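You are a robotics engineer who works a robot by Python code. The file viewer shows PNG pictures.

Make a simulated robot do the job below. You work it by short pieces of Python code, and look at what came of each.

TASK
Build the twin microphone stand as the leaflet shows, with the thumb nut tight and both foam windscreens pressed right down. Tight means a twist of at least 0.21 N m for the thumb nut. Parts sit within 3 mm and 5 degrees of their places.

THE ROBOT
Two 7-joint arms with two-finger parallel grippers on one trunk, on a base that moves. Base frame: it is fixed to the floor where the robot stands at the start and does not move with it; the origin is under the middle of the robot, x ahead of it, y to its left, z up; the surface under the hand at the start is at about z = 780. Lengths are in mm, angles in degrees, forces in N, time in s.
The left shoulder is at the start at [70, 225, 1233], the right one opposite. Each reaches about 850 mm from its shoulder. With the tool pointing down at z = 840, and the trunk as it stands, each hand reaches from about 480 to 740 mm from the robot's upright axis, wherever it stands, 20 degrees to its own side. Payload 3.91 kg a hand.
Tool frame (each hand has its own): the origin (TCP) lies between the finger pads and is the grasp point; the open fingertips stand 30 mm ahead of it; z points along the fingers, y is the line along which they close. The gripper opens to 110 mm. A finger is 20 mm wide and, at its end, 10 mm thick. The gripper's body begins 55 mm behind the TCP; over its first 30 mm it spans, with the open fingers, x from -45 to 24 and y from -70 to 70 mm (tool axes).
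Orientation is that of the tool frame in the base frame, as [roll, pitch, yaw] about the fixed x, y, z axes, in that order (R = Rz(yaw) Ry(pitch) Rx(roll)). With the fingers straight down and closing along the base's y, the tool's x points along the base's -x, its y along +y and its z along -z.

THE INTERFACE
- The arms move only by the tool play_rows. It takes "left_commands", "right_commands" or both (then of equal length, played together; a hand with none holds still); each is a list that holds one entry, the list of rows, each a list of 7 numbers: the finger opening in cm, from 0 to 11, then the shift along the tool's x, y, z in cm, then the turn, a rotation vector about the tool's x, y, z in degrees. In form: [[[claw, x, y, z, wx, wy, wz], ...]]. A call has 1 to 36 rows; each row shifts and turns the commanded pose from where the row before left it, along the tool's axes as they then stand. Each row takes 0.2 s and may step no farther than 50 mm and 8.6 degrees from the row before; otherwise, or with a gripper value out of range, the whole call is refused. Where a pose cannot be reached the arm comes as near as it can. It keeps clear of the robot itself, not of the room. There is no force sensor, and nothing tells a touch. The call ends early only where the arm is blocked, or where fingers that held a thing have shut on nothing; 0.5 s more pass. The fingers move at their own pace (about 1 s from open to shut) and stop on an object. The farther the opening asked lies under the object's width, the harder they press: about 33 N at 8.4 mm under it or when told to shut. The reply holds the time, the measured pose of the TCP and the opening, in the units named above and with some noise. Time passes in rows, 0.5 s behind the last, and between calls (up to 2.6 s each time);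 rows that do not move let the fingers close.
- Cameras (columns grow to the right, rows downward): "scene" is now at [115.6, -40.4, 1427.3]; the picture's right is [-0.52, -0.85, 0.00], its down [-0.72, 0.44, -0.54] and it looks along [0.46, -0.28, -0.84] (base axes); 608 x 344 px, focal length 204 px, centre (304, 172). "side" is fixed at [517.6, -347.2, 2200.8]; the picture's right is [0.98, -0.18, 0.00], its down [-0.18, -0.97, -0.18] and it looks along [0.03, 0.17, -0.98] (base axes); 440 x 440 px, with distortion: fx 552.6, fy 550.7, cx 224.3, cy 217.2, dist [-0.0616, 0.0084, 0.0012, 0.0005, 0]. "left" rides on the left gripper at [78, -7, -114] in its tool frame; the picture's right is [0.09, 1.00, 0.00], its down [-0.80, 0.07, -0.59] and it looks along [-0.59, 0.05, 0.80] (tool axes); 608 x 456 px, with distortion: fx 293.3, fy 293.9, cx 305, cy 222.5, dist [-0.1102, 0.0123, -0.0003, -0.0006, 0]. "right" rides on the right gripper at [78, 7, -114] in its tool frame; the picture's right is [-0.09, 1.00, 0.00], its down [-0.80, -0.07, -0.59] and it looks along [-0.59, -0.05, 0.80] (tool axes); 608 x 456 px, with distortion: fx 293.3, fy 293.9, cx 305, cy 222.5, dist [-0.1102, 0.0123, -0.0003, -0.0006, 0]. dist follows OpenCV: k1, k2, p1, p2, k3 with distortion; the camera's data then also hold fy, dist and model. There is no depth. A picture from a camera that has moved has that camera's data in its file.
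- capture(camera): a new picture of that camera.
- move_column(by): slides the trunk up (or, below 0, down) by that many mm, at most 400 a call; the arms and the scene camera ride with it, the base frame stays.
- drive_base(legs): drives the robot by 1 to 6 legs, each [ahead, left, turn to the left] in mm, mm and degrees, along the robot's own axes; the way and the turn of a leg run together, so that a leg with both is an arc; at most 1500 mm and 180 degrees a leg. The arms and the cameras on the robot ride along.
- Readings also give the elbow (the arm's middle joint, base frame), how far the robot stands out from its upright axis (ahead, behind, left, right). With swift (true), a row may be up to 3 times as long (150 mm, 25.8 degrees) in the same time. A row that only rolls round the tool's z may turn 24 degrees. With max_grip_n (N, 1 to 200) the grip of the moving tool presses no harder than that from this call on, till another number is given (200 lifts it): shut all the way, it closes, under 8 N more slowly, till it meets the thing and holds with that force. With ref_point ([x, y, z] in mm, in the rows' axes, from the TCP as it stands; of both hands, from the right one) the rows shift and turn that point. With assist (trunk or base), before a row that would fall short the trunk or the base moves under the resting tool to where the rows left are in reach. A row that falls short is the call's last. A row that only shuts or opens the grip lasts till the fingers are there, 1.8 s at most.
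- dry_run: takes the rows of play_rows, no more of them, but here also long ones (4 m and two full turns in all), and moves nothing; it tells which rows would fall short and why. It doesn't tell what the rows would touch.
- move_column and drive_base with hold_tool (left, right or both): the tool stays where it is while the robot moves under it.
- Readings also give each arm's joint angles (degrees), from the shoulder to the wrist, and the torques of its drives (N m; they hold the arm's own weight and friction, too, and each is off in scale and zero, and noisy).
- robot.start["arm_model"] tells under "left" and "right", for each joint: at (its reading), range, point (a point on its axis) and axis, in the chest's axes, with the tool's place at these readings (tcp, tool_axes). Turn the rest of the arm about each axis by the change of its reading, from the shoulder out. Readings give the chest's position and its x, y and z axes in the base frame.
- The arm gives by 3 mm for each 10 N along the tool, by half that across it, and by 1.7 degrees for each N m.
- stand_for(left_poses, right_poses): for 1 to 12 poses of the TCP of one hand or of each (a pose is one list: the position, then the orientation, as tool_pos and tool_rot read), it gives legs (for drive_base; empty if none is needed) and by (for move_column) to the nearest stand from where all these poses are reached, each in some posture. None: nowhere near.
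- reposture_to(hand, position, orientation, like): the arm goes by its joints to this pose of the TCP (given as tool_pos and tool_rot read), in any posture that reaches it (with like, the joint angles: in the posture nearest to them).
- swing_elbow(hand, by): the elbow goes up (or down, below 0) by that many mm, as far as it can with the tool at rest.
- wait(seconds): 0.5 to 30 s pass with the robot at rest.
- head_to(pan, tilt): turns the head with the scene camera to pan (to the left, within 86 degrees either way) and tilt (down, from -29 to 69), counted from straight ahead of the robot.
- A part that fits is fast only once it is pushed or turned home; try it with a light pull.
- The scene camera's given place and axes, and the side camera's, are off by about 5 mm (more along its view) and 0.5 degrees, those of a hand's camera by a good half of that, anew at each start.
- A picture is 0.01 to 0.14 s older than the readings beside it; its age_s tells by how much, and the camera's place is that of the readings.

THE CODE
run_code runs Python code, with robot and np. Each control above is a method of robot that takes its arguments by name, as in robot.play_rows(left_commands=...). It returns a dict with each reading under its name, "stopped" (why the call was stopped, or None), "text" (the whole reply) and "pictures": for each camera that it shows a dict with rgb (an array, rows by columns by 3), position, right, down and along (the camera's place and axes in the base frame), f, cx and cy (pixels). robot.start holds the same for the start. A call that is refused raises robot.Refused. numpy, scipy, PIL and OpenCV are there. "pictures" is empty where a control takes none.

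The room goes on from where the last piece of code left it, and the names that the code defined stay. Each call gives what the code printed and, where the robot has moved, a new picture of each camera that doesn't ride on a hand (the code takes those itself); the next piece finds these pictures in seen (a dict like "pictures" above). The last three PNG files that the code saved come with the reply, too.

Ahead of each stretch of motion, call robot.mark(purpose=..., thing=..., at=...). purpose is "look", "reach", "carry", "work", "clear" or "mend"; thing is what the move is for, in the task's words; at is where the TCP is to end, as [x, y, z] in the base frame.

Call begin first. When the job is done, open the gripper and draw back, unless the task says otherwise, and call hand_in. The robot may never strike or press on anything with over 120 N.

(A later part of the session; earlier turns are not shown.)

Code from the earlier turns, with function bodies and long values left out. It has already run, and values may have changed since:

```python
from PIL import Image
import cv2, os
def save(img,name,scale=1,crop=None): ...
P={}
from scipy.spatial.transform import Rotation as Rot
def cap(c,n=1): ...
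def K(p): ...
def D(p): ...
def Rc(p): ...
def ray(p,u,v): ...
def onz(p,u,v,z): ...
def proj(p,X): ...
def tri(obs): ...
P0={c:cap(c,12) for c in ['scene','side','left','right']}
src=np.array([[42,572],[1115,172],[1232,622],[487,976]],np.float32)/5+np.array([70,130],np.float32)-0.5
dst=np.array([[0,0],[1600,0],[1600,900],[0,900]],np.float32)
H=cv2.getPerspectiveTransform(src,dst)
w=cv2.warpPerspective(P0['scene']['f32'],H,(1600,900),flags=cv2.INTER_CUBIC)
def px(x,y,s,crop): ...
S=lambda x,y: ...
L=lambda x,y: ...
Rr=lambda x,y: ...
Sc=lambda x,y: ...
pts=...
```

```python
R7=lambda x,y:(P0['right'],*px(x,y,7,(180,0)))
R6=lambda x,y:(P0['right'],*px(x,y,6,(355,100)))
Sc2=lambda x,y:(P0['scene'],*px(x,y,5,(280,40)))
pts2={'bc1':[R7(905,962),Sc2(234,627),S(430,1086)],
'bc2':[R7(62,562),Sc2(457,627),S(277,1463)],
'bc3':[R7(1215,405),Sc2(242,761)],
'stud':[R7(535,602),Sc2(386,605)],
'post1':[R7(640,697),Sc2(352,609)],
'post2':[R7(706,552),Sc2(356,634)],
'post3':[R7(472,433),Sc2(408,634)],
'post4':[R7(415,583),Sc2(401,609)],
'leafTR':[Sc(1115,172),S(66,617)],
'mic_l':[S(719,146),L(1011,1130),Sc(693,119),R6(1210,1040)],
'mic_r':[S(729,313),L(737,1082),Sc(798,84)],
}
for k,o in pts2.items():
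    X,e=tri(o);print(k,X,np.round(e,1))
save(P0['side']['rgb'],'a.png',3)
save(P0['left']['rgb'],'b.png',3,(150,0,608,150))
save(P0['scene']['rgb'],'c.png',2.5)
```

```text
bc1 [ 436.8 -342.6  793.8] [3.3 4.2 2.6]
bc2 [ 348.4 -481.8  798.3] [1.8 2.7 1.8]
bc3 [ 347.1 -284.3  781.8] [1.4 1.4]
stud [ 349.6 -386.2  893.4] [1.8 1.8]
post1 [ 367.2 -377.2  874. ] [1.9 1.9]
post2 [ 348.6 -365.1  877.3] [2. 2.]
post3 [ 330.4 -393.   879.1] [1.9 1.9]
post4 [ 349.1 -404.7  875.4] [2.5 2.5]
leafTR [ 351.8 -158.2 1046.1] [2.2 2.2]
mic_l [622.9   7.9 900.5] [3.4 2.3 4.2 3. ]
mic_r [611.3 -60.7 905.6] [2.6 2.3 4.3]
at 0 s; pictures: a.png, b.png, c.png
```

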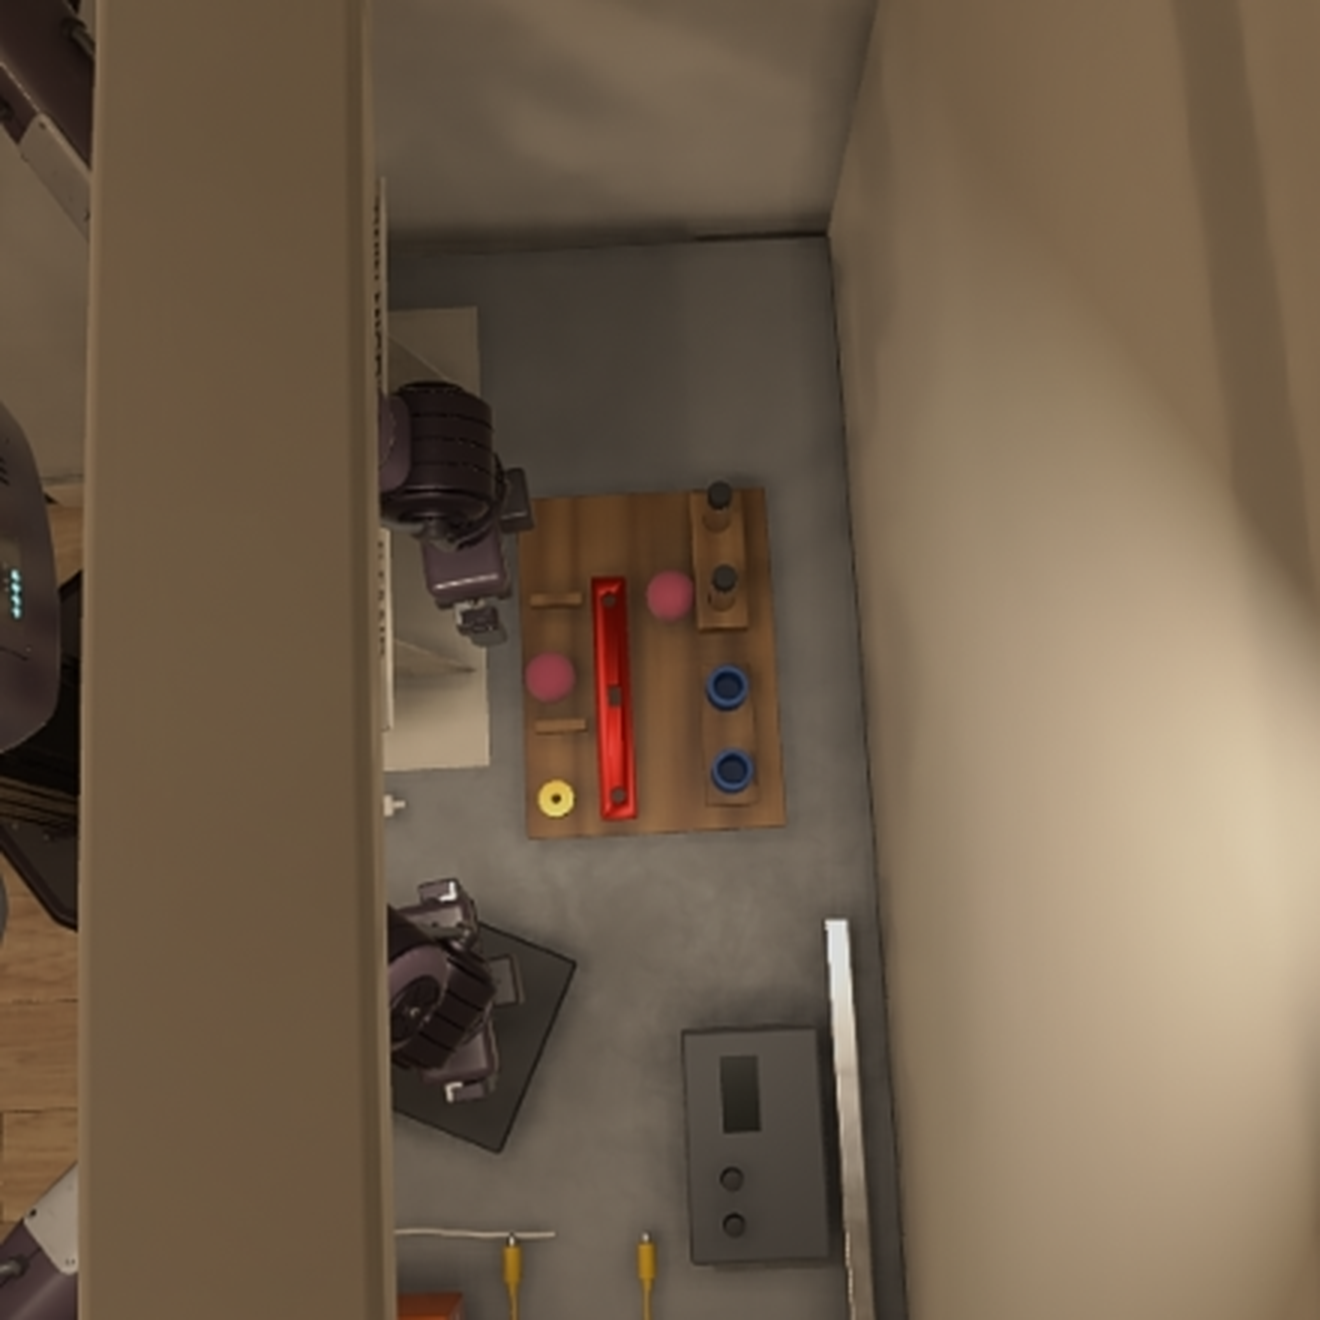

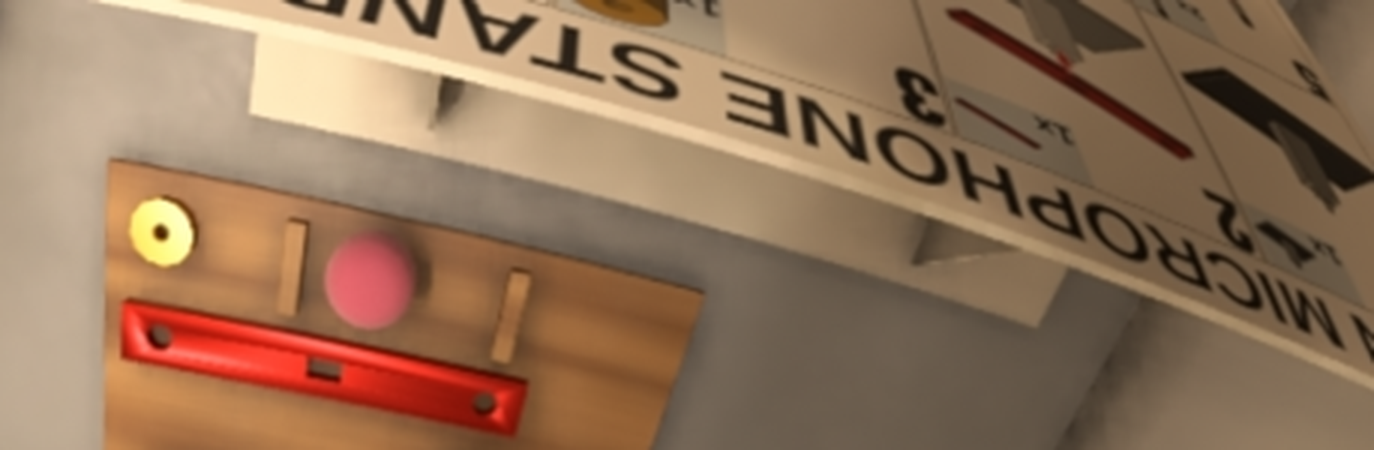

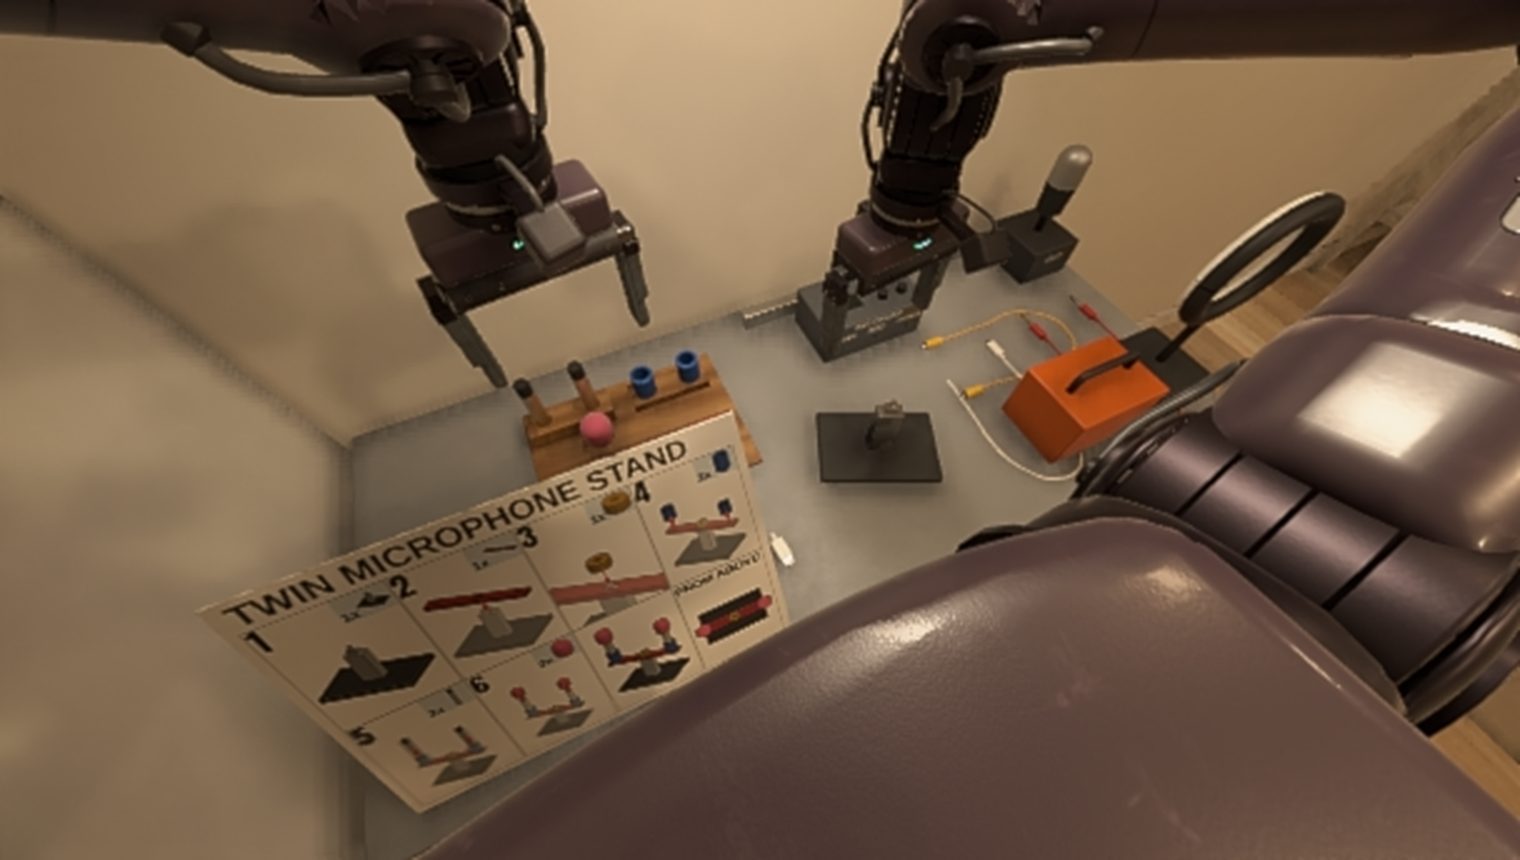

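```python
S3=lambda x,y:(P0['side'],*px(x,y,3,(0,0)))
Sc3=lambda x,y:(P0['scene'],*px(x,y,2.5,(0,0)))
print('leafTL',tri([S3(384,178),Sc3(197,610)]))
print('leafBL',onz(*Sc3(418,812),785))
print('foot',onz(*S3(488,765),782),onz(*S3(476,308),782))
print('rib tip',onz(*S3(474,670),782),onz(*Rr(1012,182),782))
print('wall',onz(*S3(828,236),780),onz(*S3(905,1310),780),onz(*S3(400,252),780))
print('recorder',tri([S3(682,1032),Rr(524,430)]),onz(*Rr(535,378),780))
print('orange',onz(*Sc2(605,613),780),onz(*Sc2(703,727),780),tri([Sc2(657,538),Rr(95,126)]))
AM=robot.start['arm_model']
def fk(hand,q,chest=None,full=False):
    m=AM[hand]; T=np.eye(4); pts=[];axs=[]
    for i in range(7):
        p=np.array(m['point'][i]);a=np.array(m['axis'][i]);a=a/np.linalg.norm(a)
        pts.append(T[:3,:3]@p+T[:3,3]);axs.append(T[:3,:3]@a)
        R=Rot.from_rotvec(a*np.radians(q[i]-m['at'][i])).as_matrix()
        Ti=np.eye(4);Ti[:3,:3]=R;Ti[:3,3]=p-R@p;T=T@Ti
    pos=T[:3,:3]@np.array(m['tcp'])+T[:3,3];R=T[:3,:3]@np.array(m['tool_axes']).T
    if chest is None: chest=robot.start
    C=np.array(chest['chest axes']).T;c=np.array(chest['chest position'])
    if full: return C@pos+c,C@R,np.array(pts)@C.T+c,np.array(axs)@C.T
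    return C@pos+c,C@R
print(fk('right',robot.start['right_joint angles'],full=True))
import inspect
print([m for m in dir(robot) if not m.startswith('_')])
for m in ['play_rows','dry_run','mark']:
    try: print(inspect.signature(getattr(robot,m)), getattr(robot,m).__doc__)
    except Exception as e: print(e)
```

```text
leafTL (array([ 404.5,  258.3, 1046.1]), [2.6957310335377436, 2.695731033537849])
leafBL [254.9 281.8 785. ]
foot [ 388.5 -163.7  782. ] [443.7 250.7 782. ]
rib tip [389.8 -79.4 782. ] [394.  -81.3 782. ]
wall [772.2 263.2 780. ] [ 651.6 -669.4  780. ] [383.4 318.4 780. ]
recorder (array([ 512.1, -412.9,  857.9]), [1.4762718310955594, 1.476271831095684]) [ 517.6 -416.2  780. ]
orange [ 306.  -598.6  780. ] [ 196.4 -584.3  780. ] (array([ 299.7, -580.4,  889.8]), [0.3460497630539646, 0.3460497630538149])
(array([ 373.3, -344. , 1059.8]), array([[-1., -0.,  0.],
       [-0.,  1., -0.],
       [-0., -0., -1.]]), array([[  69.7, -154.7, 1232.6],
       [  69.7, -224.7, 1232.6],
       [  80.3, -305.5, 1271. ],
       [ 124.9, -490.4, 1362.1],
       [ 352.1, -322.7, 1318.7],
       [ 372.9, -343.7, 1249.8],
       [ 373. , -343.8, 1194.8]]), array([[ 0. , -1. ,  0. ],
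       [-1. , -0. ,  0.3],
       [ 0.1, -0.9,  0.4],
       [-0.1,  0.4,  0.9],
       [ 0.6, -0.7,  0.4],
       [ 0.7,  0.7,  0. ],
       [ 0. , -0. , -1. ]]))
['Refused', 'start']
(**given) None
(**given) None
(**given) None
at 0 s; pictures: none, as the robot has not moved
```

```python
from scipy.spatial.transform import Slerp
from scipy.interpolate import CubicSpline
def Raz(az):  # tool down, tool x (camera side) toward azimuth az
    a=np.radians(az); x=np.array([np.cos(a),np.sin(a),0]); z=np.array([0,0,-1.]); return np.stack([x,np.cross(z,x),z],1)
def Rrpy(r): return Rot.from_euler('xyz',r,degrees=True).as_matrix()
CMD={h:[np.array(robot.start[h+'_tool_pos'],float),Rrpy(robot.start[h+'_tool_rot']),110.] for h in ['left','right']}
def smooth_poly(pts,rad):
    pts=[np.array(p,float) for p in pts]; out=[pts[0]]
    for i in range(1,len(pts)-1):
        a,b,c=pts[i-1],pts[i],pts[i+1]; la,lc=np.linalg.norm(a-b),np.linalg.norm(c-b)
        r_=rad[i-1] if hasattr(rad,'__len__') else rad
        ra=min(r_,la*(1 if i==1 else .5)); rc=min(r_,lc*(1 if i==len(pts)-2 else .5))
        p0=b+(a-b)/la*ra;p2=b+(c-b)/lc*rc
        for t in np.linspace(0,1,15): out.append((1-t)**2*p0+2*t*(1-t)*b+t*t*p2)
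    out.append(pts[-1]); return np.array(out)
def plan(hand,wps,R=None,grip=None,n=None,v=30,w=6,rad=40,rot_span=(0,1),grip_span=(0,.7),start=None,ease=True):
    p0,R0,g0=start or CMD[hand]
    if R is None: R=R0
    if grip is None: grip=g0
    path=smooth_poly([p0]+list(wps),rad); s=np.r_[0,np.cumsum(np.linalg.norm(np.diff(path,axis=0),axis=1))]
    rv=Rot.from_matrix(R0.T@R).as_rotvec(); ang=np.degrees(np.linalg.norm(rv))
    if n is None: n=int(max(2,np.ceil(1.25*s[-1]/v),np.ceil(1.25*ang/w/(rot_span[1]-rot_span[0]))))
    t=(np.arange(n)+.5)/n; vel=np.minimum(1,np.minimum(t,1-t)/.2+.1) if ease else np.ones(n); f=np.cumsum(vel)/vel.sum()
    poses=[]
    for k in range(n):
        p=np.array([np.interp(f[k]*s[-1],s,path[:,j]) for j in range(3)])
        a=np.clip((f[k]-rot_span[0])/(rot_span[1]-rot_span[0]),0,1)
        g=grip if f[k]>=grip_span[0] else g0
        poses.append([p,R0@Rot.from_rotvec(rv*a).as_matrix(),g])
    return poses
def rows_of(hand,poses):
    p0,R0,_=CMD[hand]; rows=[]
    for p,R,g in poses:
        rows.append([float(g)/10]+[float(x) for x in R0.T@(p-p0)/10]+[float(x) for x in np.degrees(Rot.from_matrix(R0.T@R).as_rotvec())]); p0,R0=p,R
    return [[[round(x,5)+0.0 for x in r] for r in rows]]
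def dry(right=None,left=None):
    kw={}
    if right: kw['right_commands']=rows_of('right',right)
    if left: kw['left_commands']=rows_of('left',left)
    r=robot.dry_run(**kw); print(r['text']); return r
r=dry(left=plan('left',[[420,150,1170]],Raz(200),n=12))
print(r.keys())
r=dry(right=plan('right',[[508,-127,930]],Raz(262.5),n=16))
r=dry(right=plan('right',[[508,-127,930]],Raz(262.5),n=16),left=plan('left',[[420,150,1170]],Raz(200),n=16))
```

```text
every row is in reach
dict_keys(['stopped', 'text', 'every row is in reach', 'pictures'])
right hand would fall short: row 12, 13, 14, 15, 16 (row 12: the arm would meet the other arm; short by 21.0 mm and 6.0 degrees; the last pose is in reach with the trunk moved by 50.0 mm; with assist the robot looks for a place from which the rows are in reach)
right hand would fall short: row 13, 14, 15, 16 (row 13: joint 1, 2 at its end (1 is at the shoulder); short by 17.0 mm and 5.0 degrees; the last pose is in reach with the trunk moved by 50.0 mm; with assist the robot looks for a place from which the rows are in reach)
at 0 s; pictures: scene, side
```

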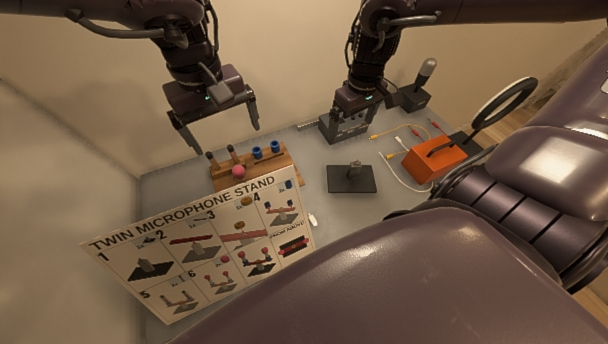

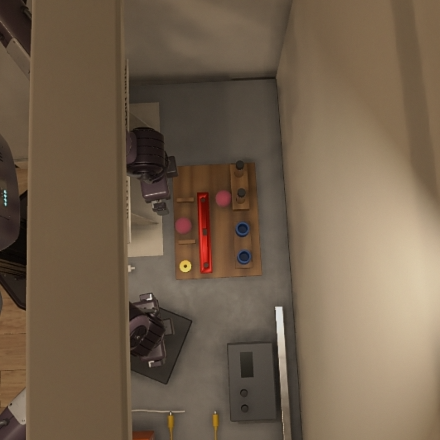

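```python
from scipy.optimize import least_squares
def chest_at(dz=0,dx=0,dy=0):
    return {'chest axes':robot.start['chest axes'],'chest position':np.array(robot.start['chest position'])+[dx,dy,dz]}
def ik(hand,p,R,q0,chest=None,it=60,margin=0):
    rg=np.array(AM[hand]['range']); q=np.array(q0,float)
    for i in range(it):
        pos,Rm,pts,axs=fk(hand,q,chest,True)
        e=np.r_[p-pos,200*Rot.from_matrix(R@Rm.T).as_rotvec()]
        if np.linalg.norm(e)<.3: break
        J=np.vstack([np.cross(axs,pos-pts).T,200*axs.T])
        act=np.ones(7,bool)
        for _ in range(3):
            Ja=J*act; dq=np.degrees(Ja.T@np.linalg.solve(Ja@Ja.T+100*np.eye(6),e))
            bad=((q>=rg[:,1]-margin-1e-6)&(dq>0))|((q<=rg[:,0]+margin+1e-6)&(dq<0))
            if not bad.any(): break
            act&=~bad
        dq*=min(1,20/max(1e-9,np.abs(dq).max()))
        q=np.clip(q+dq,rg[:,0]+margin,rg[:,1]-margin)
    return q,np.linalg.norm(e),pts
def sols(hand,p,R,chest,N=40):
    rg=np.array(AM[hand]['range']);out=[];rs=np.random.RandomState(0)
    for i in range(N):
        q,e,pts=ik(hand,np.array(p,float),R,rs.uniform(rg[:,0],rg[:,1]),chest,it=40)
        if e<1: out.append(np.r_[q,pts[3]])
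    out.sort(key=lambda a:a[-1]); return np.array(out)
import time;t=time.time()
np.set_printoptions(linewidth=200)
for dz in [0,120]:
    for nm,p,az in [('bar',[508,-127,822],262),('barhover',[508,-127,950],262),('stand',[350,-386,910],238),('top',[305,-457,1070],238)]:
        s=sols('right',p,Raz(az),chest_at(dz),30);print(dz,nm);print(s[np.unique(np.linspace(0,len(s)-1,5).astype(int))].round(0) if len(s) else None)
print(time.time()-t)
```

```text
0 bar
[[  14.   -3.  -12.   89.    0. -104.  -69.  162. -204.  947.]
 [  14.   -7.   -5.   88.  -22. -104.  -54.  163. -188.  949.]
 [  24.  -19.   19.   76.  -80. -114.  -14.  202. -135.  978.]
 [  77.   27.  -99.   78.  -73.   -8.   59.  339. -342. 1169.]
 [  98.   18. -134.   84.  -50.   12.   76.  359. -301. 1262.]]
0 barhover
[[  93.   30.  -98.   89.  -84.    3.   67.  340. -356. 1244.]
 [  93.   30.  -98.   89.  -84.    3.   67.  340. -356. 1245.]
 [ 108.   26. -119.   92.  -68.   15.   73.  337. -340. 1309.]
 [ 110.   25. -123.   93.  -65.   17.   75.  336. -334. 1320.]]
0 stand
[[  27.   85.  -36.  118.  -84.   -8.   62.  101. -523. 1206.]
 [  74.   87.  -86.  118.  -80.   -6.   63.  105. -523. 1224.]
 [ -43.   96.   28.  119.  -75.   -3.   64.  111. -522. 1251.]
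 [ 105.  -22.  118.  120.   64.    2.  117.  347. -128. 1297.]
 [ 129.   -3.  142.  123.   30.   12.  104.  312. -223. 1410.]]
0 top
[[ 113.  -14.   89.  122.   84.   23.  103.  341. -170. 1349.]
 [ 116.  -14.   91.  122.   80.   24.  102.  335. -169. 1363.]
 [ 122.  -14.   96.  123.   74.   27.  101.  321. -170. 1387.]
 [ 146.   -9.  116.  126.   43.   36.   92.  244. -197. 1476.]
 [ 168.    6.  134.  128.    6.   40.   79.  143. -268. 1521.]]
120 bar
[[  14.   -3.  -12.   70.   -3.  -84.  -67.  161. -206. 1067.]
 [  14.   -4.  -13.   70.   11.  -84.  -80.  160. -197. 1067.]
 [  20.    3.  -13.   64.  -47.  -80.  -25.  191. -236. 1078.]
 [  49.   19.  -70.   56.  -70.  -33.   31.  294. -305. 1169.]
 [  82.   10. -139.   66.  -40.   11.   73.  362. -262. 1296.]]
120 barhover
[[  15.   -3.  -13.   90.    3. -105.  -71.  164. -206. 1068.]
 [  15.   -7.   -4.   89.  -23. -105.  -54.  164. -185. 1070.]
 [  23.  -19.   18.   79.  -75. -115.  -18.  198. -133. 1097.]
 [  76.   27.  -94.   79.  -77.  -10.   59.  336. -345. 1282.]
 [ 100.   18. -133.   85.  -50.   12.   76.  358. -303. 1387.]]
120 stand
[[  -8.   -7.   33.  111.   -9. -101.  -82.   46. -199. 1054.]
 [  17.  -18.   66.  102.  -84. -113.  -40.  164. -149. 1077.]
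 [  81.  -22.  116.  106.   63.  -16.  130.  350. -129. 1300.]
 [  73.   79. -108.  107.  -58.  -12.   57.  143. -515. 1325.]
 [ 105.   -0.  147.  110.   32.   -1.  112.  363. -234. 1416.]]
120 top
[[  77.  102.  -83.  119.  -84.   -0.   49.   29. -522. 1365.]
 [  96.  -12.   99.  120.   80.    2.  105.  366. -182. 1382.]
 [  41.  106.  -53.  120.  -74.    5.   51.   36. -518. 1410.]
 [  13.  116.  -36.  122.  -59.   11.   56.   57. -499. 1475.]
 [ 153.   22.  140.  125.    2.   21.   78.  206. -350. 1590.]]
2.083127737045288
at 0 s; pictures: none, as the robot has not moved
```

```python
keys=[('bar',[508,-127,822]),('barhov',[508,-127,930]),('nut',[445,-205,822]),('ball1',[458,-103,830]),('ball1h',[480,-150,1000]),('micL',[623,8,890]),('micLh',[623,8,950]),('ball2',[572,-50,830]),('holdL',[600,-140,845]),('stand',[350,-386,905]),('topR',[305,-457,1055]),('topL',[395,-315,1055])]
def family(hand,p,R,chest,q0):
    # walk the null space
    rg=np.array(AM[hand]['range']);q,e,pts=ik(hand,np.array(p,float),R,q0,chest,it=100)
    if e>1: return None
    out=[]
    for sgn in (1,-1):
        qq=q.copy();prev=None;o=[]
        for k in range(60):
            pos,Rm,pts,axs=fk(hand,qq,chest,True)
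            o.append(np.r_[qq,pts[3]])
            J=np.vstack([np.cross(axs,pos-pts).T,200*axs.T]);nv=np.linalg.svd(J)[2][-1]
            nv=nv*sgn*np.sign(nv[2]) if prev is None else nv*np.sign(nv@prev); prev=nv
            qn=qq+5*nv
            if (qn<rg[:,0]).any() or (qn>rg[:,1]).any(): break
            qq,e,_=ik(hand,np.array(p,float),R,qn,chest)
            if e>1:break
        out=o[::-1] if sgn==1 else out+o[1:]
    return np.array(out)
rg=np.array(AM['right']['range'])
for dx,dz in [(0,0),(0,50),(0,100),(-40,0),(-40,50)]:
    print('dx,dz',dx,dz)
    for nm,p in keys:
        F=family('right',p,Raz(250),chest_at(dz,dx),[70,50,-90,90,-60,0,60])
        if F is None: print('  ',nm,None);continue
        m=np.minimum(F[:,:7]-rg[:,0],rg[:,1]-F[:,:7]).min(1);i=m.argmax()
        print('  ',nm,round(m[i]),F[i].round(0),'q1 range',F[:,0].min().round(),F[:,0].max().round())
for g in [keys]:
    print(robot.stand_for(right_poses=[p+list(Rot.from_matrix(Raz(250)).as_euler('xyz',degrees=True)) for _,p in g])['text'])
```

```text
dx,dz 0 0
   bar 24 [  91.   22. -121.   82.  -60.    5.   81.  354. -323. 1228.] q1 range 64.0 105.0
   barhov 21 [ 108.   24. -124.   92.  -63.   16.   87.  340. -332. 1310.] q1 range 89.0 122.0
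   nut 24 [  93.   41. -123.  100.  -59.   -3.   78.  308. -408. 1234.] q1 range 58.0 107.0
   ball1 24 [  94.   23. -123.   94.  -59.    2.   91.  353. -325. 1242.] q1 range 67.0 108.0
   ball1h 19 [ 123.   29. -128.  104.  -64.   23.   90.  303. -357. 1369.] q1 range 105.0 135.0
   micL 3 [  90.  -20. -143.   26.  -60.   46.   78.  348. -112. 1216.] q1 range 86.0 93.0
   micLh 6 [ 100.  -17. -140.   34.  -62.   48.   79.  351. -125. 1265.] q1 range 92.0 104.0
   ball2 22 [  89.    2. -122.   55.  -62.   17.   77.  370. -219. 1214.] q1 range 67.0 99.0
   holdL 22 [  91.   12. -123.   55.  -62.   19.   68.  367. -269. 1225.] q1 range 71.0 100.0
   stand 8 [ 123.   85. -138.  118.  -76.   -5.   51.  110. -523. 1241.] q1 range 24.0 130.0
   topR 18 [  20.  129.  -28.  124.  -65.   27.   44.   25. -465. 1408.] q1 range 8.0 32.0
   topL 3 [ 148.   62. -141.  121.  -81.   21.   69.  162. -485. 1351.] q1 range 145.0 150.0
dx,dz 0 50
   bar 27 [  84.   20. -120.   75.  -57.    2.   77.  354. -312. 1241.] q1 range 51.0 96.0
   barhov 23 [ 101.   23. -124.   89.  -61.   11.   85.  349. -327. 1327.] q1 range 80.0 114.0
   nut 27 [  83.   40. -119.   93.  -57.   -7.   73.  309. -402. 1243.] q1 range 42.0 98.0
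   ball1 26 [  84.   22. -119.   87.  -58.   -4.   85.  352. -321. 1245.] q1 range 54.0 100.0
   ball1h 21 [ 114.   30. -126.  102.  -63.   16.   89.  319. -360. 1382.] q1 range 93.0 127.0
   micL None
   micLh 4 [  92.  -19. -143.   29.  -59.   46.   80.  350. -117. 1278.] q1 range 87.0 96.0
   ball2 22 [  80.   -1. -119.   44.  -62.   12.   71.  363. -204. 1220.] q1 range 30.0 90.0
   holdL 24 [  83.    9. -123.   47.  -60.   17.   65.  366. -253. 1237.] q1 range 32.0 92.0
   stand 17 [ 103.   83. -128.  114.  -67.   -8.   49.  125. -520. 1283.] q1 range 5.0 119.0
   topR 20 [  17.  123.  -33.  124.  -62.   19.   45.   40. -481. 1437.] q1 range -2.0 46.0
   topL 7 [ 137.   65. -138.  121.  -77.   13.   69.  174. -491. 1374.] q1 range 126.0 142.0
dx,dz 0 100
   bar 28 [  75.   18. -116.   66.  -56.   -1.   71.  348. -301. 1247.] q1 range 13.0 87.0
   barhov 23 [  94.   22. -124.   83.  -58.    7.   83.  354. -321. 1340.] q1 range 67.0 106.0
   nut 29 [  75.   37. -118.   86.  -53.   -9.   69.  311. -389. 1259.] q1 range 22.0 91.0
   ball1 28 [  77.   20. -119.   79.  -55.   -6.   81.  348. -310. 1258.] q1 range 33.0 91.0
   ball1h 22 [ 105.   30. -124.   98.  -62.    9.   87.  331. -360. 1392.] q1 range 82.0 120.0
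   micL None
   micLh None
   ball2 20 [  50.   -3.  -39.   28.  -60.  -58.   14.  309. -199. 1153.] q1 range 31.0 79.0
   holdL 27 [  46.    4.  -20.   35.  -55.  -70.   -5.  297. -238. 1137.] q1 range 33.0 82.0
   stand 25 [  87.   79. -120.  109.  -59.  -11.   47.  143. -516. 1319.] q1 range -1.0 108.0
   topR 22 [  15.  116.  -36.  122.  -60.   11.   44.   54. -499. 1455.] q1 range -14.0 73.0
   topL 10 [ 125.   67. -135.  119.  -74.    6.   68.  186. -494. 1398.] q1 range 101.0 133.0
dx,dz -40 0
   bar 24 [  90.   17. -122.   71.  -60.   10.   76.  321. -298. 1224.] q1 range 66.0 102.0
   barhov 20 [ 108.   19. -127.   81.  -62.   21.   82.  309. -306. 1309.] q1 range 89.0 118.0
   nut 24 [  93.   36. -123.   91.  -59.    2.   75.  282. -388. 1234.] q1 range 60.0 105.0
   ball1 24 [  94.   19. -123.   84.  -59.    6.   86.  319. -307. 1239.] q1 range 69.0 106.0
   ball1h 18 [ 120.   25. -129.   93.  -64.   26.   85.  276. -337. 1362.] q1 range 104.0 130.0
   micL None
   micLh None
   ball2 16 [  85.   -7. -129.   34.  -62.   28.   71.  323. -170. 1196.] q1 range 75.0 92.0
   holdL 18 [  85.    0. -126.   30.  -66.   28.   57.  328. -210. 1196.] q1 range 78.0 93.0
   stand 12 [ 116.   77. -132.  111.  -72.   -1.   52.  110. -514. 1256.] q1 range 60.0 128.0
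   topR 19 [   7.  128.  -18.  118.  -64.   29.   46.   25. -466. 1412.] q1 range -1.0 16.0
   topL 6 [ 142.   56. -139.  112.  -78.   23.   66.  151. -467. 1363.] q1 range 134.0 146.0
dx,dz -40 50
   bar 26 [  83.   15. -121.   63.  -57.    8.   72.  321. -285. 1236.] q1 range 21.0 93.0
   barhov 22 [ 100.   18. -125.   77.  -61.   16.   80.  317. -304. 1321.] q1 range 80.0 110.0
   nut 27 [  83.   35. -119.   84.  -57.   -2.   70.  283. -381. 1242.] q1 range 46.0 99.0
   ball1 26 [  84.   18. -120.   77.  -58.    1.   81.  318. -302. 1244.] q1 range 55.0 98.0
   ball1h 21 [ 112.   26. -126.   91.  -63.   19.   84.  291. -340. 1376.] q1 range 93.0 124.0
   micL None
   micLh None
   ball2 8 [  75.  -15. -138.   17.  -58.   35.   68.  302. -134. 1194.] q1 range 69.0 81.0
   holdL 8 [  77.   -6. -139.   17.  -58.   38.   61.  315. -178. 1202.] q1 range 72.0 83.0
   stand 19 [ 103.   75. -128.  107.  -65.   -4.   50.  124. -510. 1292.] q1 range 31.0 117.0
   topR 24 [   3.  123.  -20.  118.  -60.   22.   47.   41. -480. 1441.] q1 range -10.0 21.0
   topL 10 [ 132.   59. -136.  112.  -74.   16.   67.  163. -474. 1385.] q1 range 119.0 139.0
legs: [[0.0, 75.0, 0.0], [0.0, 0.0, 15.0]]
by: 0.0
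at 0 s; pictures: scene, side
```

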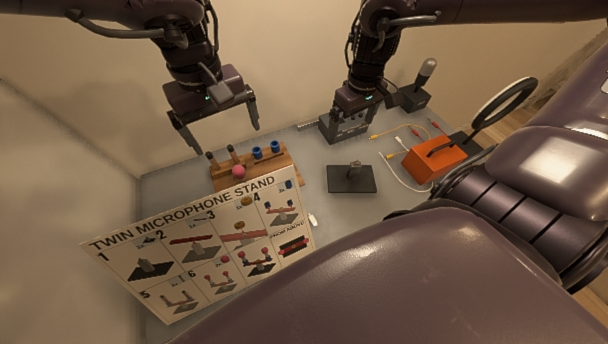

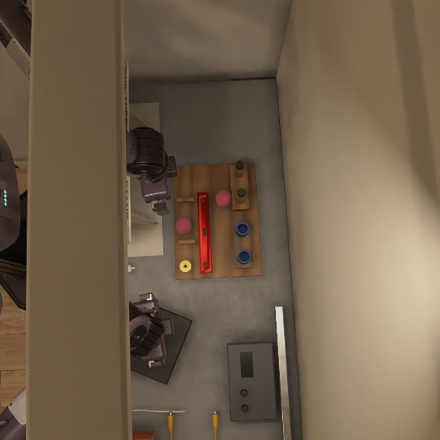

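```python
def Rt(az,tilt=0):  # tilt>0: the fingers point away from the camera side
    return Raz(az)@Rot.from_rotvec([0,-np.radians(tilt),0]).as_matrix()
print(Rt(180,20).round(2)*100)
for dz in [60,80,100]:
  for nm,p,az,tl in [('micL',[623,8,880],203,20),('micL',[623,8,880],203,15),('micL',[623,8,880],173,20),('micR',[611,-61,880],203,0),('micR',[611,-61,880],203,15),('topR',[305,-457,1040],238,20),('topL',[395,-315,1040],238,20),('topL',[395,-315,1040],270,20),('topL',[395,-315,1050],238,0),('ball2',[572,-50,822],238,0)]:
        F=family('right',p,Rt(az,tl),chest_at(dz,0),[70,50,-90,90,-60,0,60])
        if F is None: print('  ',nm,None);continue
        m=np.minimum(F[:,:7]-rg[:,0],rg[:,1]-F[:,:7]).min(1);i=m.argmax()
        print(dz,nm,az,tl,round(m[i]),F[i].round(0),'q1 range',F[:,0].min().round(),F[:,0].max().round())
q=robot.start['left_joint angles']
q,e,pts=ik('left',np.array([439,-60,1137.]),Raz(180),q,chest_at(80));print(q,e,pts[3])
for p,R,g in plan('left',[[410,120,1140]],Raz(200),n=6):
    q,e,pts=ik('left',p,R,q,chest_at(80));print(p,q,round(e,1),pts[3])
print(family('left',[410,120,1140],Raz(200),chest_at(80),q).round(0))
for z in [1500,1600,1700,1800,1900]:
    print(z,onz(P0['side'],31,60,z),onz(P0['side'],124,60,z),onz(P0['side'],26,400,z),onz(P0['side'],130,400,z))
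print('floor/wall',onz(*S3(60,485),0))
```

```text
[[-94.   0.  34.]
 [  0. 100.  -0.]
 [-34.   0. -94.]]
60 micL 203 20 29 [  74.    6.  -96.   52.  -55.  -15.  110.  358. -234. 1209.] q1 range 29.0 96.0
60 micL 203 15 23 [  75.    0.  -97.   43.  -60.  -10.  109.  359. -206. 1215.] q1 range 33.0 94.0
60 micL 173 20 23 [  59.   -0.  -63.   45.  -60.  -51.  116.  332. -206. 1148.] q1 range 33.0 90.0
60 micR 203 0 18 [  54.   -5.  -18.   31.  -65.  -77.   56.  322. -194. 1132.] q1 range 38.0 91.0
60 micR 203 15 32 [  84.   13. -113.   62.  -52.   -1.  119.  364. -272. 1253.] q1 range 26.0 99.0
60 topR 238 20 25 [  52.  117.  -67.  119.  -59.   24.   42.  -21. -500. 1374.] q1 range -8.0 102.0
60 topL 238 20 13 [ 132.   89. -133.  123.  -71.    8.   67.   93. -524. 1295.] q1 range 6.0 143.0
60 topL 270 20 12 [ 128.   80. -132.  115.  -72.   20.   35.  129. -518. 1322.] q1 range 61.0 140.0
60 topL 238 0 8 [ 135.   65. -139.  121.  -76.   11.   81.  177. -492. 1379.] q1 range 121.0 140.0
60 ball2 238 0 21 [  77.   -2. -118.   39.  -62.   11.   80.  358. -195. 1214.] q1 range 30.0 87.0
80 micL 203 20 28 [  65.    5.  -80.   48.  -56.  -27.   96.  343. -232. 1188.] q1 range 29.0 92.0
80 micL 203 15 23 [  64.   -0.  -71.   38.  -61.  -31.   89.  341. -204. 1186.] q1 range 33.0 90.0
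80 micL 173 20 22 [  56.   -1.  -61.   44.  -55.  -53.  109.  325. -203. 1155.] q1 range 33.0 87.0
80 micR 203 0 15 [  81.   -8. -131.   30.  -59.   28.  116.  359. -168. 1255.] q1 range 73.0 87.0
80 micR 203 15 33 [  81.   11. -114.   59.  -50.   -2.  118.  363. -266. 1261.] q1 range 26.0 95.0
80 topR 238 20 26 [  53.  116.  -71.  118.  -57.   22.   41.  -17. -503. 1385.] q1 range -18.0 107.0
80 topL 238 20 17 [ 123.   89. -128.  122.  -67.    6.   66.   94. -524. 1314.] q1 range 3.0 140.0
80 topL 270 20 14 [ 122.   80. -130.  114.  -70.   18.   34.  132. -518. 1337.] q1 range 49.0 135.0
80 topL 238 0 10 [ 130.   66. -137.  120.  -74.    9.   81.  182. -493. 1389.] q1 range 109.0 135.0
80 ball2 238 0 21 [  50.   -2.  -38.   31.  -63.  -59.   29.  310. -202. 1133.] q1 range 30.0 82.0
100 micL 203 20 27 [  60.    4.  -74.   45.  -53.  -31.   88.  333. -226. 1188.] q1 range 29.0 88.0
100 micL 203 15 21 [  59.   -2.  -62.   34.  -57.  -38.   78.  331. -198. 1186.] q1 range 33.0 86.0
100 micL 173 20 21 [  54.   -2.  -59.   42.  -49.  -54.  103.  317. -199. 1163.] q1 range 33.0 84.0
100 micR 203 0 12 [  77.  -11. -134.   22.  -59.   30.  114.  350. -151. 1252.] q1 range 70.0 83.0
100 micR 203 15 34 [  78.   11. -111.   55.  -50.   -3.  115.  359. -262. 1262.] q1 range 26.0 92.0
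100 topR 238 20 27 [  55.  114.  -75.  117.  -55.   20.   40.  -12. -507. 1396.] q1 range -24.0 116.0
100 topL 238 20 20 [ 117.   88. -126.  121.  -64.    4.   64.   97. -524. 1333.] q1 range 1.0 134.0
100 topL 270 20 17 [ 117.   80. -128.  113.  -67.   17.   33.  136. -517. 1352.] q1 range 38.0 132.0
100 topL 238 0 11 [ 126.   66. -136.  119.  -72.    6.   80.  187. -493. 1399.] q1 range 99.0 133.0
100 ball2 238 0 20 [  49.   -3.  -37.   28.  -56.  -60.   22.  305. -197. 1148.] q1 range 31.0 78.0
[ 134.5   -4.9 -124.8   94.   -47.7   41.7 -169.1] 0.1824207860455765 [ 289.8  183.5 1513.1]
[ 436.3  -41.8 1137.8] [ 135.1   -1.7 -125.    97.3  -48.1   40.5 -167.8] 0.0 [ 289.   199.9 1516.7]
[ 430.5   -6.  1138.3] [ 136.4    4.4 -125.8  103.5  -48.9   38.2 -165.7] 0.0 [ 285.3  232.2 1522.1]
[ 424.6   29.9 1138.8] [ 137.9   10.4 -127.3  109.   -49.7   36.4 -164. ] 0.0 [ 278.3  263.7 1525.7]
[ 418.8   65.7 1139.2] [ 139.8   16.2 -129.4  113.8  -50.6   34.9 -163. ] 0.0 [ 268.1  294.3 1527.7]
[ 413.   101.5 1139.7] [ 142.    22.  -132.2  118.   -51.8   33.6 -162.6] 0.0 [ 254.9  323.8 1527.9]
[ 410.  120. 1140.] [ 143.3   24.9 -133.9  119.8  -52.5   33.1 -162.7] 0.0 [ 247.   338.6 1527.3]
[[ 117.   36. -103.  116.  -84.   21. -171.  298.  386. 1423.]
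 [ 119.   36. -106.  116.  -81.   22. -171.  294.  384. 1433.]
 [ 122.   35. -109.  117.  -78.   23. -170.  290.  382. 1443.]
 [ 125.   34. -112.  117.  -76.   24. -170.  286.  379. 1453.]
 [ 127.   34. -115.  117.  -73.   26. -169.  282.  376. 1463.]
 [ 130.   33. -118.  118.  -70.   27. -168.  277.  372. 1473.]
 [ 132.   32. -121.  118.  -68.   28. -168.  273.  368. 1483.]
 [ 135.   30. -123.  118.  -65.   29. -167.  268.  363. 1492.]
 [ 137.   29. -126.  119.  -62.   30. -166.  263.  357. 1501.]
 [ 139.   28. -129.  119.  -59.   31. -165.  258.  352. 1510.]
 [ 141.   26. -131.  120.  -56.   32. -164.  252.  345. 1519.]
 [ 143.   25. -134.  120.  -53.   33. -163.  247.  339. 1527.]
 [ 145.   23. -136.  120.  -49.   34. -162.  242.  331. 1535.]
 [ 147.   22. -139.  120.  -46.   35. -160.  236.  324. 1543.]
 [ 149.   20. -141.  121.  -43.   36. -159.  231.  315. 1550.]
 [ 151.   18. -143.  121.  -39.   36. -158.  225.  307. 1557.]
 [ 152.   16. -145.  121.  -36.   37. -157.  220.  298. 1563.]]
1500 [ 317.6   42.5 1500. ] [ 444.3   18.  1500. ] [ 258.7 -404.9 1500. ] [ 385.7 -426.7 1500. ]
1600 [ 346.1  -13.1 1600. ] [ 454.7  -34.1 1600. ] [ 295.6 -396.6 1600. ] [ 404.5 -415.3 1600. ]
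1700 [ 374.6  -68.7 1700. ] [ 465.2  -86.2 1700. ] [ 332.6 -388.4 1700. ] [ 423.4 -404.  1700. ]
1800 [ 403.2 -124.3 1800. ] [ 475.7 -138.4 1800. ] [ 369.5 -380.2 1800. ] [ 442.2 -392.6 1800. ]
1900 [ 431.7 -179.9 1900. ] [ 486.1 -190.5 1900. ] [ 406.5 -371.9 1900. ] [ 461.  -381.3 1900. ]
floor/wall [-207.3  429.7    0. ]
at 0 s; pictures: none, as the robot has not moved
```

```python
print('ring foot',onz(*Sc2(917,520),792),'ring base corners',onz(*Sc2(905,455),790),onz(*Sc2(1020,540),790))
f=onz(*Sc2(917,520),792)
for z in [900,950,1000,1050,1100,1150]: print(z,onz(*Sc2(985,450),z),onz(*Sc2(1275,195),z),onz(*Sc2(1090,270),z),onz(*Sc2(1190,340),z))
print('table right edge',onz(*Sc2(735,325),780),onz(*Sc2(870,445),780))
print('table seen nearest',onz(*Sc3(1000,520),780),onz(*Sc3(800,615),780),onz(*Sc3(400,855),780))
def chest_base(x,y,h,dz=0):
    Rz=Rot.from_euler('z',h,degrees=True).as_matrix()
    return {'chest axes':(Rz@np.array(robot.start['chest axes']).T).T,'chest position':Rz@np.array(robot.start['chest position'])+[x,y,dz]}
for x,y,h,dz in [(-33,-248,-7.5,0),(-33,-248,-7.5,40),(-29,-218,-15,0)]:
    ch=chest_base(x,y,h,dz);print(x,y,h,dz,'right tcp',fk('right',robot.start['right_joint angles'],ch)[0],'left',fk('left',robot.start['left_joint angles'],ch)[0])
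    for nm,p in keys+[('holdR',[595,-210,845])]:
        F=family('left',p,Raz(250),ch,[90,20,-120,90,-60,0,-90])
        if F is None: print('  ',nm,None);continue
        m=np.minimum(F[:,:7]-rg[:,0],rg[:,1]-F[:,:7]).min(1);i=m.argmax()
        print('  ',nm,round(m[i]),F[i].round(0),'elbow z range',F[:,9].min().round(),F[:,9].max().round())
```

```text
ring foot [ 235.7 -871.8  792. ] ring base corners [ 286.9 -929.   790. ] [ 179.6 -926.4  790. ]
900 [ 230.7 -827.9  900. ] [  283.4 -1315.5   900. ] [  308. -1082.   900.] [  218.7 -1066.7   900. ]
950 [ 219.8 -753.3  950. ] [  267.5 -1194.6   950. ] [ 289.8 -983.2  950. ] [ 208.9 -969.4  950. ]
1000 [ 208.8 -678.6 1000. ] [  251.5 -1073.7  1000. ] [ 271.5 -884.4 1000. ] [ 199.1 -872.1 1000. ]
1050 [ 197.9 -603.9 1050. ] [ 235.6 -952.8 1050. ] [ 253.3 -785.7 1050. ] [ 189.3 -774.7 1050. ]
1100 [ 187.  -529.2 1100. ] [ 219.7 -831.9 1100. ] [ 235.  -686.9 1100. ] [ 179.6 -677.4 1100. ]
1150 [ 176.1 -454.6 1150. ] [ 203.8 -710.9 1150. ] [ 216.8 -588.1 1150. ] [ 169.8 -580.1 1150. ]
table right edge [ 481.5 -952.4  780. ] [ 313.1 -927.4  780. ]
table seen nearest [ 172.4 -456.5  780. ] [ 211.9 -156.3  780. ] [229.9 306.8 780. ]
-33 -248 -7.5 0 right tcp [ 292.2 -637.7 1059.8] left [ 391.4 -362.4 1138.8]
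   bar 24 [  91.   30. -121.   81.  -60.    6. -140.  349.   65. 1228.] elbow z range 1124.0 1287.0
   barhov 20 [ 109.   32. -126.   91.  -64.   16. -134.  335.   76. 1308.] elbow z range 1228.0 1363.0
   nut 24 [  91.   23. -120.   91.  -60.    1. -125.  360.   28. 1229.] elbow z range 1117.0 1303.0
   ball1 24 [  93.   39. -122.   96.  -60.   -0. -137.  330.  109. 1237.] elbow z range 1127.0 1303.0
   ball1h 18 [ 122.   29. -129.  100.  -64.   24. -126.  315.   68. 1366.] elbow z range 1292.0 1414.0
   micL 10 [  99.   28. -136.   53.  -59.   30. -162.  351.   57. 1261.] elbow z range 1236.0 1275.0
   micLh 9 [ 107.   29. -138.   57.  -63.   33. -162.  343.   62. 1298.] elbow z range 1271.0 1313.0
   ball2 18 [  94.   30. -129.   67.  -56.   17. -152.  348.   68. 1237.] elbow z range 1154.0 1266.0
   holdL 21 [  90.   15. -124.   52.  -62.   21. -151.  365.  -10. 1223.] elbow z range 1161.0 1259.0
   stand 17 [ 101.   -6. -113.   89.  -66.   11.  -98.  350. -120. 1279.] elbow z range 1203.0 1380.0
   topR 7 [ 118.  -16. -100.   82.  -76.   29.  -93.  301. -167. 1363.] elbow z range 1344.0 1449.0
   topL 26 [ 131.    6. -121.  101.  -57.   35.  -98.  298.  -51. 1423.] elbow z range 1339.0 1483.0
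   holdR 20 [  89.    4. -127.   45.  -62.   25. -145.  364.  -66. 1218.] elbow z range 1156.0 1251.0
-33 -248 -7.5 40 right tcp [ 292.2 -637.7 1099.8] left [ 391.4 -362.4 1178.8]
   bar 26 [  85.   28. -120.   76.  -58.    3. -143.  350.   57. 1238.] elbow z range 1114.0 1293.0
   barhov 22 [ 103.   31. -125.   88.  -62.   12. -136.  343.   73. 1320.] elbow z range 1233.0 1375.0
   nut 26 [  85.   21. -119.   85.  -58.   -2. -128.  359.   22. 1237.] elbow z range 1116.0 1308.0
   ball1 26 [  87.   38. -120.   91.  -58.   -3. -140.  332.  103. 1248.] elbow z range 1129.0 1311.0
   ball1h 19 [ 114.   31. -125.   99.  -65.   17. -128.  329.   73. 1371.] elbow z range 1296.0 1430.0
   micL 10 [  94.   26. -137.   49.  -55.   30. -161.  355.   48. 1276.] elbow z range 1253.0 1289.0
   micLh 9 [ 101.   28. -135.   54.  -61.   31. -163.  348.   60. 1312.] elbow z range 1286.0 1327.0
   ball2 18 [  87.   28. -127.   61.  -54.   15. -154.  351.   58. 1247.] elbow z range 1189.0 1279.0
   holdL 20 [  85.   12. -126.   46.  -59.   21. -152.  364.  -25. 1236.] elbow z range 1192.0 1268.0
   stand 17 [  94.   -6. -114.   85.  -66.    6. -101.  352. -123. 1285.] elbow z range 1211.0 1382.0
   topR 7 [ 111.  -16. -101.   82.  -76.   22.  -93.  314. -171. 1370.] elbow z range 1350.0 1459.0
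   topL 26 [ 125.    6. -121.  101.  -57.   29.  -98.  316.  -55. 1437.] elbow z range 1347.0 1506.0
   holdR 21 [  82.    1. -124.   35.  -62.   22. -151.  358.  -82. 1220.] elbow z range 1189.0 1255.0
-29 -218 -15 0 right tcp [ 242.6 -646.9 1059.8] left [ 376.8 -386.8 1138.8]
   bar 24 [  92.   38. -121.   88.  -60.    2. -135.  379.   85. 1230.] elbow z range 1118.0 1291.0
   barhov 19 [ 111.   40. -126.   98.  -65.   12. -129.  364.   97. 1306.] elbow z range 1227.0 1357.0
   nut 24 [  91.   29. -120.   96.  -60.   -2. -119.  392.   37. 1229.] elbow z range 1117.0 1306.0
   ball1 23 [  94.   47. -122.  102.  -61.   -3. -131.  361.  125. 1236.] elbow z range 1125.0 1295.0
   ball1h 17 [ 124.   37. -130.  106.  -66.   21. -121.  346.   89. 1362.] elbow z range 1297.0 1414.0
   micL 13 [ 103.   41. -134.   66.  -60.   23. -158.  371.   99. 1271.] elbow z range 1212.0 1294.0
   micLh 12 [ 110.   42. -133.   68.  -68.   24. -160.  362.  108. 1299.] elbow z range 1243.0 1323.0
   ball2 22 [  94.   42. -125.   76.  -59.   10. -149.  372.  101. 1236.] elbow z range 1129.0 1275.0
   holdL 22 [  92.   26. -123.   63.  -62.   15. -145.  394.   23. 1231.] elbow z range 1143.0 1278.0
   stand 20 [ 102.   -2. -116.   91.  -64.   12.  -92.  372. -125. 1288.] elbow z range 1212.0 1389.0
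   topR 10 [ 119.  -13. -103.   83.  -73.   31.  -88.  319. -168. 1370.] elbow z range 1342.0 1456.0
   topL 25 [ 132.   10. -122.  104.  -58.   34.  -93.  329.  -42. 1422.] elbow z range 1347.0 1485.0
   holdR 22 [  91.   15. -124.   57.  -62.   19. -139.  397.  -34. 1228.] elbow z range 1143.0 1266.0
at 0 s; pictures: none, as the robot has not moved
```

```python
obs=np.array([px(x,y,5,(280,40)) for x,y in [(975,435),(1010,362),(1080,285),(1170,222),(1245,197),(1274,215),(1245,285),(1170,350),(1080,405),(1010,437)]])
def ringpts(a):
    t=np.linspace(0,2*np.pi,400);return np.array([236,-872,a[0]])+a[1]*(np.outer(np.cos(t),[np.cos(a[2]),np.sin(a[2]),0])+np.outer(np.sin(t),[0,0,1]))
def res(a):
    uv=proj(P0['scene'],ringpts(a));return np.linalg.norm(uv[None]-obs[:,None],axis=2).min(1)
for a0 in [1.2,1.9]:
    s=least_squares(res,[980,90,a0]);print(s.x,np.degrees(s.x[2]),s.fun)
for x,y,h,dz in [(-38,-288,-7.5,0),(-38,-288,-10,0),(-42,-317,-7.5,0)]:
    ch=chest_base(x,y,h,dz);print(x,y,h,dz,'right tcp',fk('right',robot.start['right_joint angles'],ch)[0],'left',fk('left',robot.start['left_joint angles'],ch)[0])
    for nm,p in keys+[('holdR',[595,-210,845])]:
        F=family('left',p,Raz(250),ch,[90,20,-120,90,-60,0,-90])
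        if F is None: print('  ',nm,None);continue
        m=np.minimum(F[:,:7]-rg[:,0],rg[:,1]-F[:,:7]).min(1);i=m.argmax()
        print('  ',nm,round(m[i]),F[i].round(0),'elbow z range',F[:,9].min().round(),F[:,9].max().round())
```

```text
[980.4  91.5   1.3] 75.76933801759711 [0.4 2.7 0.2 1.4 1.  1.  1.3 1.2 0.7 1.1]
[979.5 125.4   2. ] 112.04957074877143 [1.9 3.7 2.1 2.7 4.6 2.2 5.1 1.3 4.4 4.4]
-38 -288 -7.5 0 right tcp [ 287.2 -677.7 1059.8] left [ 386.4 -402.4 1138.8]
   bar 24 [  92.   35. -123.   82.  -59.    6. -144.  335.   49. 1232.] elbow z range 1117.0 1283.0
   barhov 19 [ 110.   37. -128.   92.  -64.   16. -139.  319.   60. 1308.] elbow z range 1232.0 1356.0
   nut 25 [  93.   29. -122.   93.  -59.    1. -129.  346.   19. 1234.] elbow z range 1117.0 1301.0
   ball1 23 [  95.   45. -124.   96.  -59.    0. -142.  310.   94. 1241.] elbow z range 1131.0 1297.0
   ball1h 17 [ 122.   36. -129.  101.  -67.   22. -132.  300.   60. 1356.] elbow z range 1293.0 1406.0
   micL 6 [  99.   29. -141.   50.  -56.   35. -164.  343.   24. 1261.] elbow z range 1247.0 1270.0
   micLh 4 [ 106.   30. -140.   53.  -63.   36. -168.  336.   31. 1293.] elbow z range 1283.0 1303.0
   ball2 16 [  94.   33. -131.   65.  -56.   18. -156.  337.   44. 1238.] elbow z range 1183.0 1266.0
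   holdL 18 [  92.   19. -129.   54.  -59.   23. -152.  358.  -29. 1231.] elbow z range 1173.0 1261.0
   stand 22 [ 106.   -1. -119.   97.  -59.   13.  -95.  346. -132. 1307.] elbow z range 1205.0 1402.0
   topR 14 [ 123.   -9. -104.   93.  -68.   31.  -88.  299. -170. 1389.] elbow z range 1339.0 1475.0
   topL 24 [ 131.   13. -121.  106.  -60.   33. -102.  296.  -53. 1419.] elbow z range 1341.0 1487.0
   holdR 21 [  89.   11. -124.   48.  -63.   22. -150.  361.  -75. 1218.] elbow z range 1158.0 1257.0
-38 -288 -10 0 right tcp [ 269.9 -691.6 1059.8] left [ 381.  -420.8 1138.8]
   bar 24 [  91.   40. -120.   84.  -60.    4. -145.  338.   57. 1226.] elbow z range 1120.0 1285.0
   barhov 18 [ 111.   41. -129.   94.  -64.   14. -139.  324.   64. 1308.] elbow z range 1233.0 1348.0
   nut 24 [  93.   33. -123.   96.  -59.   -0. -128.  353.   21. 1235.] elbow z range 1120.0 1302.0
   ball1 23 [  93.   50. -121.   98.  -61.   -2. -143.  312.  100. 1233.] elbow z range 1129.0 1289.0
   ball1h 16 [ 123.   40. -130.  103.  -68.   21. -132.  305.   64. 1354.] elbow z range 1291.0 1396.0
   micL 6 [ 101.   34. -141.   54.  -56.   32. -164.  348.   32. 1266.] elbow z range 1251.0 1275.0
   micLh 5 [ 108.   35. -140.   56.  -64.   33. -167.  339.   39. 1297.] elbow z range 1286.0 1307.0
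   ball2 16 [  95.   38. -131.   68.  -55.   17. -156.  342.   49. 1241.] elbow z range 1179.0 1269.0
   holdL 19 [  92.   25. -125.   57.  -61.   19. -153.  365.  -19. 1230.] elbow z range 1162.0 1267.0
   stand 25 [ 106.    2. -120.  100.  -59.   12.  -94.  356. -133. 1308.] elbow z range 1206.0 1403.0
   topR 17 [ 125.   -6. -107.   96.  -65.   33.  -85.  302. -171. 1399.] elbow z range 1339.0 1479.0
   topL 24 [ 132.   16. -122.  108.  -60.   32. -101.  304.  -50. 1419.] elbow z range 1340.0 1487.0
   holdR 21 [  90.   16. -123.   53.  -63.   20. -148.  370.  -65. 1223.] elbow z range 1145.0 1264.0
-42 -317 -7.5 0 right tcp [ 283.2 -706.7 1059.8] left [ 382.4 -431.4 1138.8]
   bar 23 [  91.   39. -121.   81.  -60.    5. -149.  321.   39. 1227.] elbow z range 1123.0 1283.0
   barhov 18 [ 109.   41. -127.   91.  -66.   14. -144.  306.   50. 1300.] elbow z range 1227.0 1348.0
   nut 24 [  91.   34. -121.   94.  -60.   -1. -133.  333.   16. 1229.] elbow z range 1124.0 1296.0
   ball1 23 [  94.   49. -122.   95.  -61.   -0. -147.  293.   83. 1235.] elbow z range 1132.0 1290.0
   ball1h 16 [ 123.   40. -131.  101.  -67.   21. -136.  286.   48. 1354.] elbow z range 1293.0 1396.0
   micL 4 [  98.   29. -143.   46.  -56.   38. -168.  339.   -2. 1255.] elbow z range 1250.0 1259.0
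   micLh 2 [ 107.   30. -145.   50.  -60.   40. -169.  331.    3. 1292.] elbow z range 1288.0 1292.0
   ball2 12 [  94.   35. -132.   63.  -55.   20. -160.  329.   24. 1238.] elbow z range 1197.0 1259.0
   holdL 17 [  92.   22. -130.   53.  -58.   24. -155.  351.  -45. 1232.] elbow z range 1185.0 1257.0
   stand 26 [ 107.    4. -120.  102.  -58.   11.  -97.  345. -135. 1312.] elbow z range 1209.0 1406.0
   topR 19 [ 126.   -4. -107.  100.  -64.   32.  -87.  294. -173. 1403.] elbow z range 1342.0 1485.0
   topL 24 [ 132.   18. -123.  109.  -60.   32. -104.  287.  -57. 1420.] elbow z range 1342.0 1488.0
   holdR 20 [  90.   14. -125.   50.  -62.   22. -152.  356.  -85. 1221.] elbow z range 1162.0 1256.0
at 0 s; pictures: none, as the robot has not moved
```

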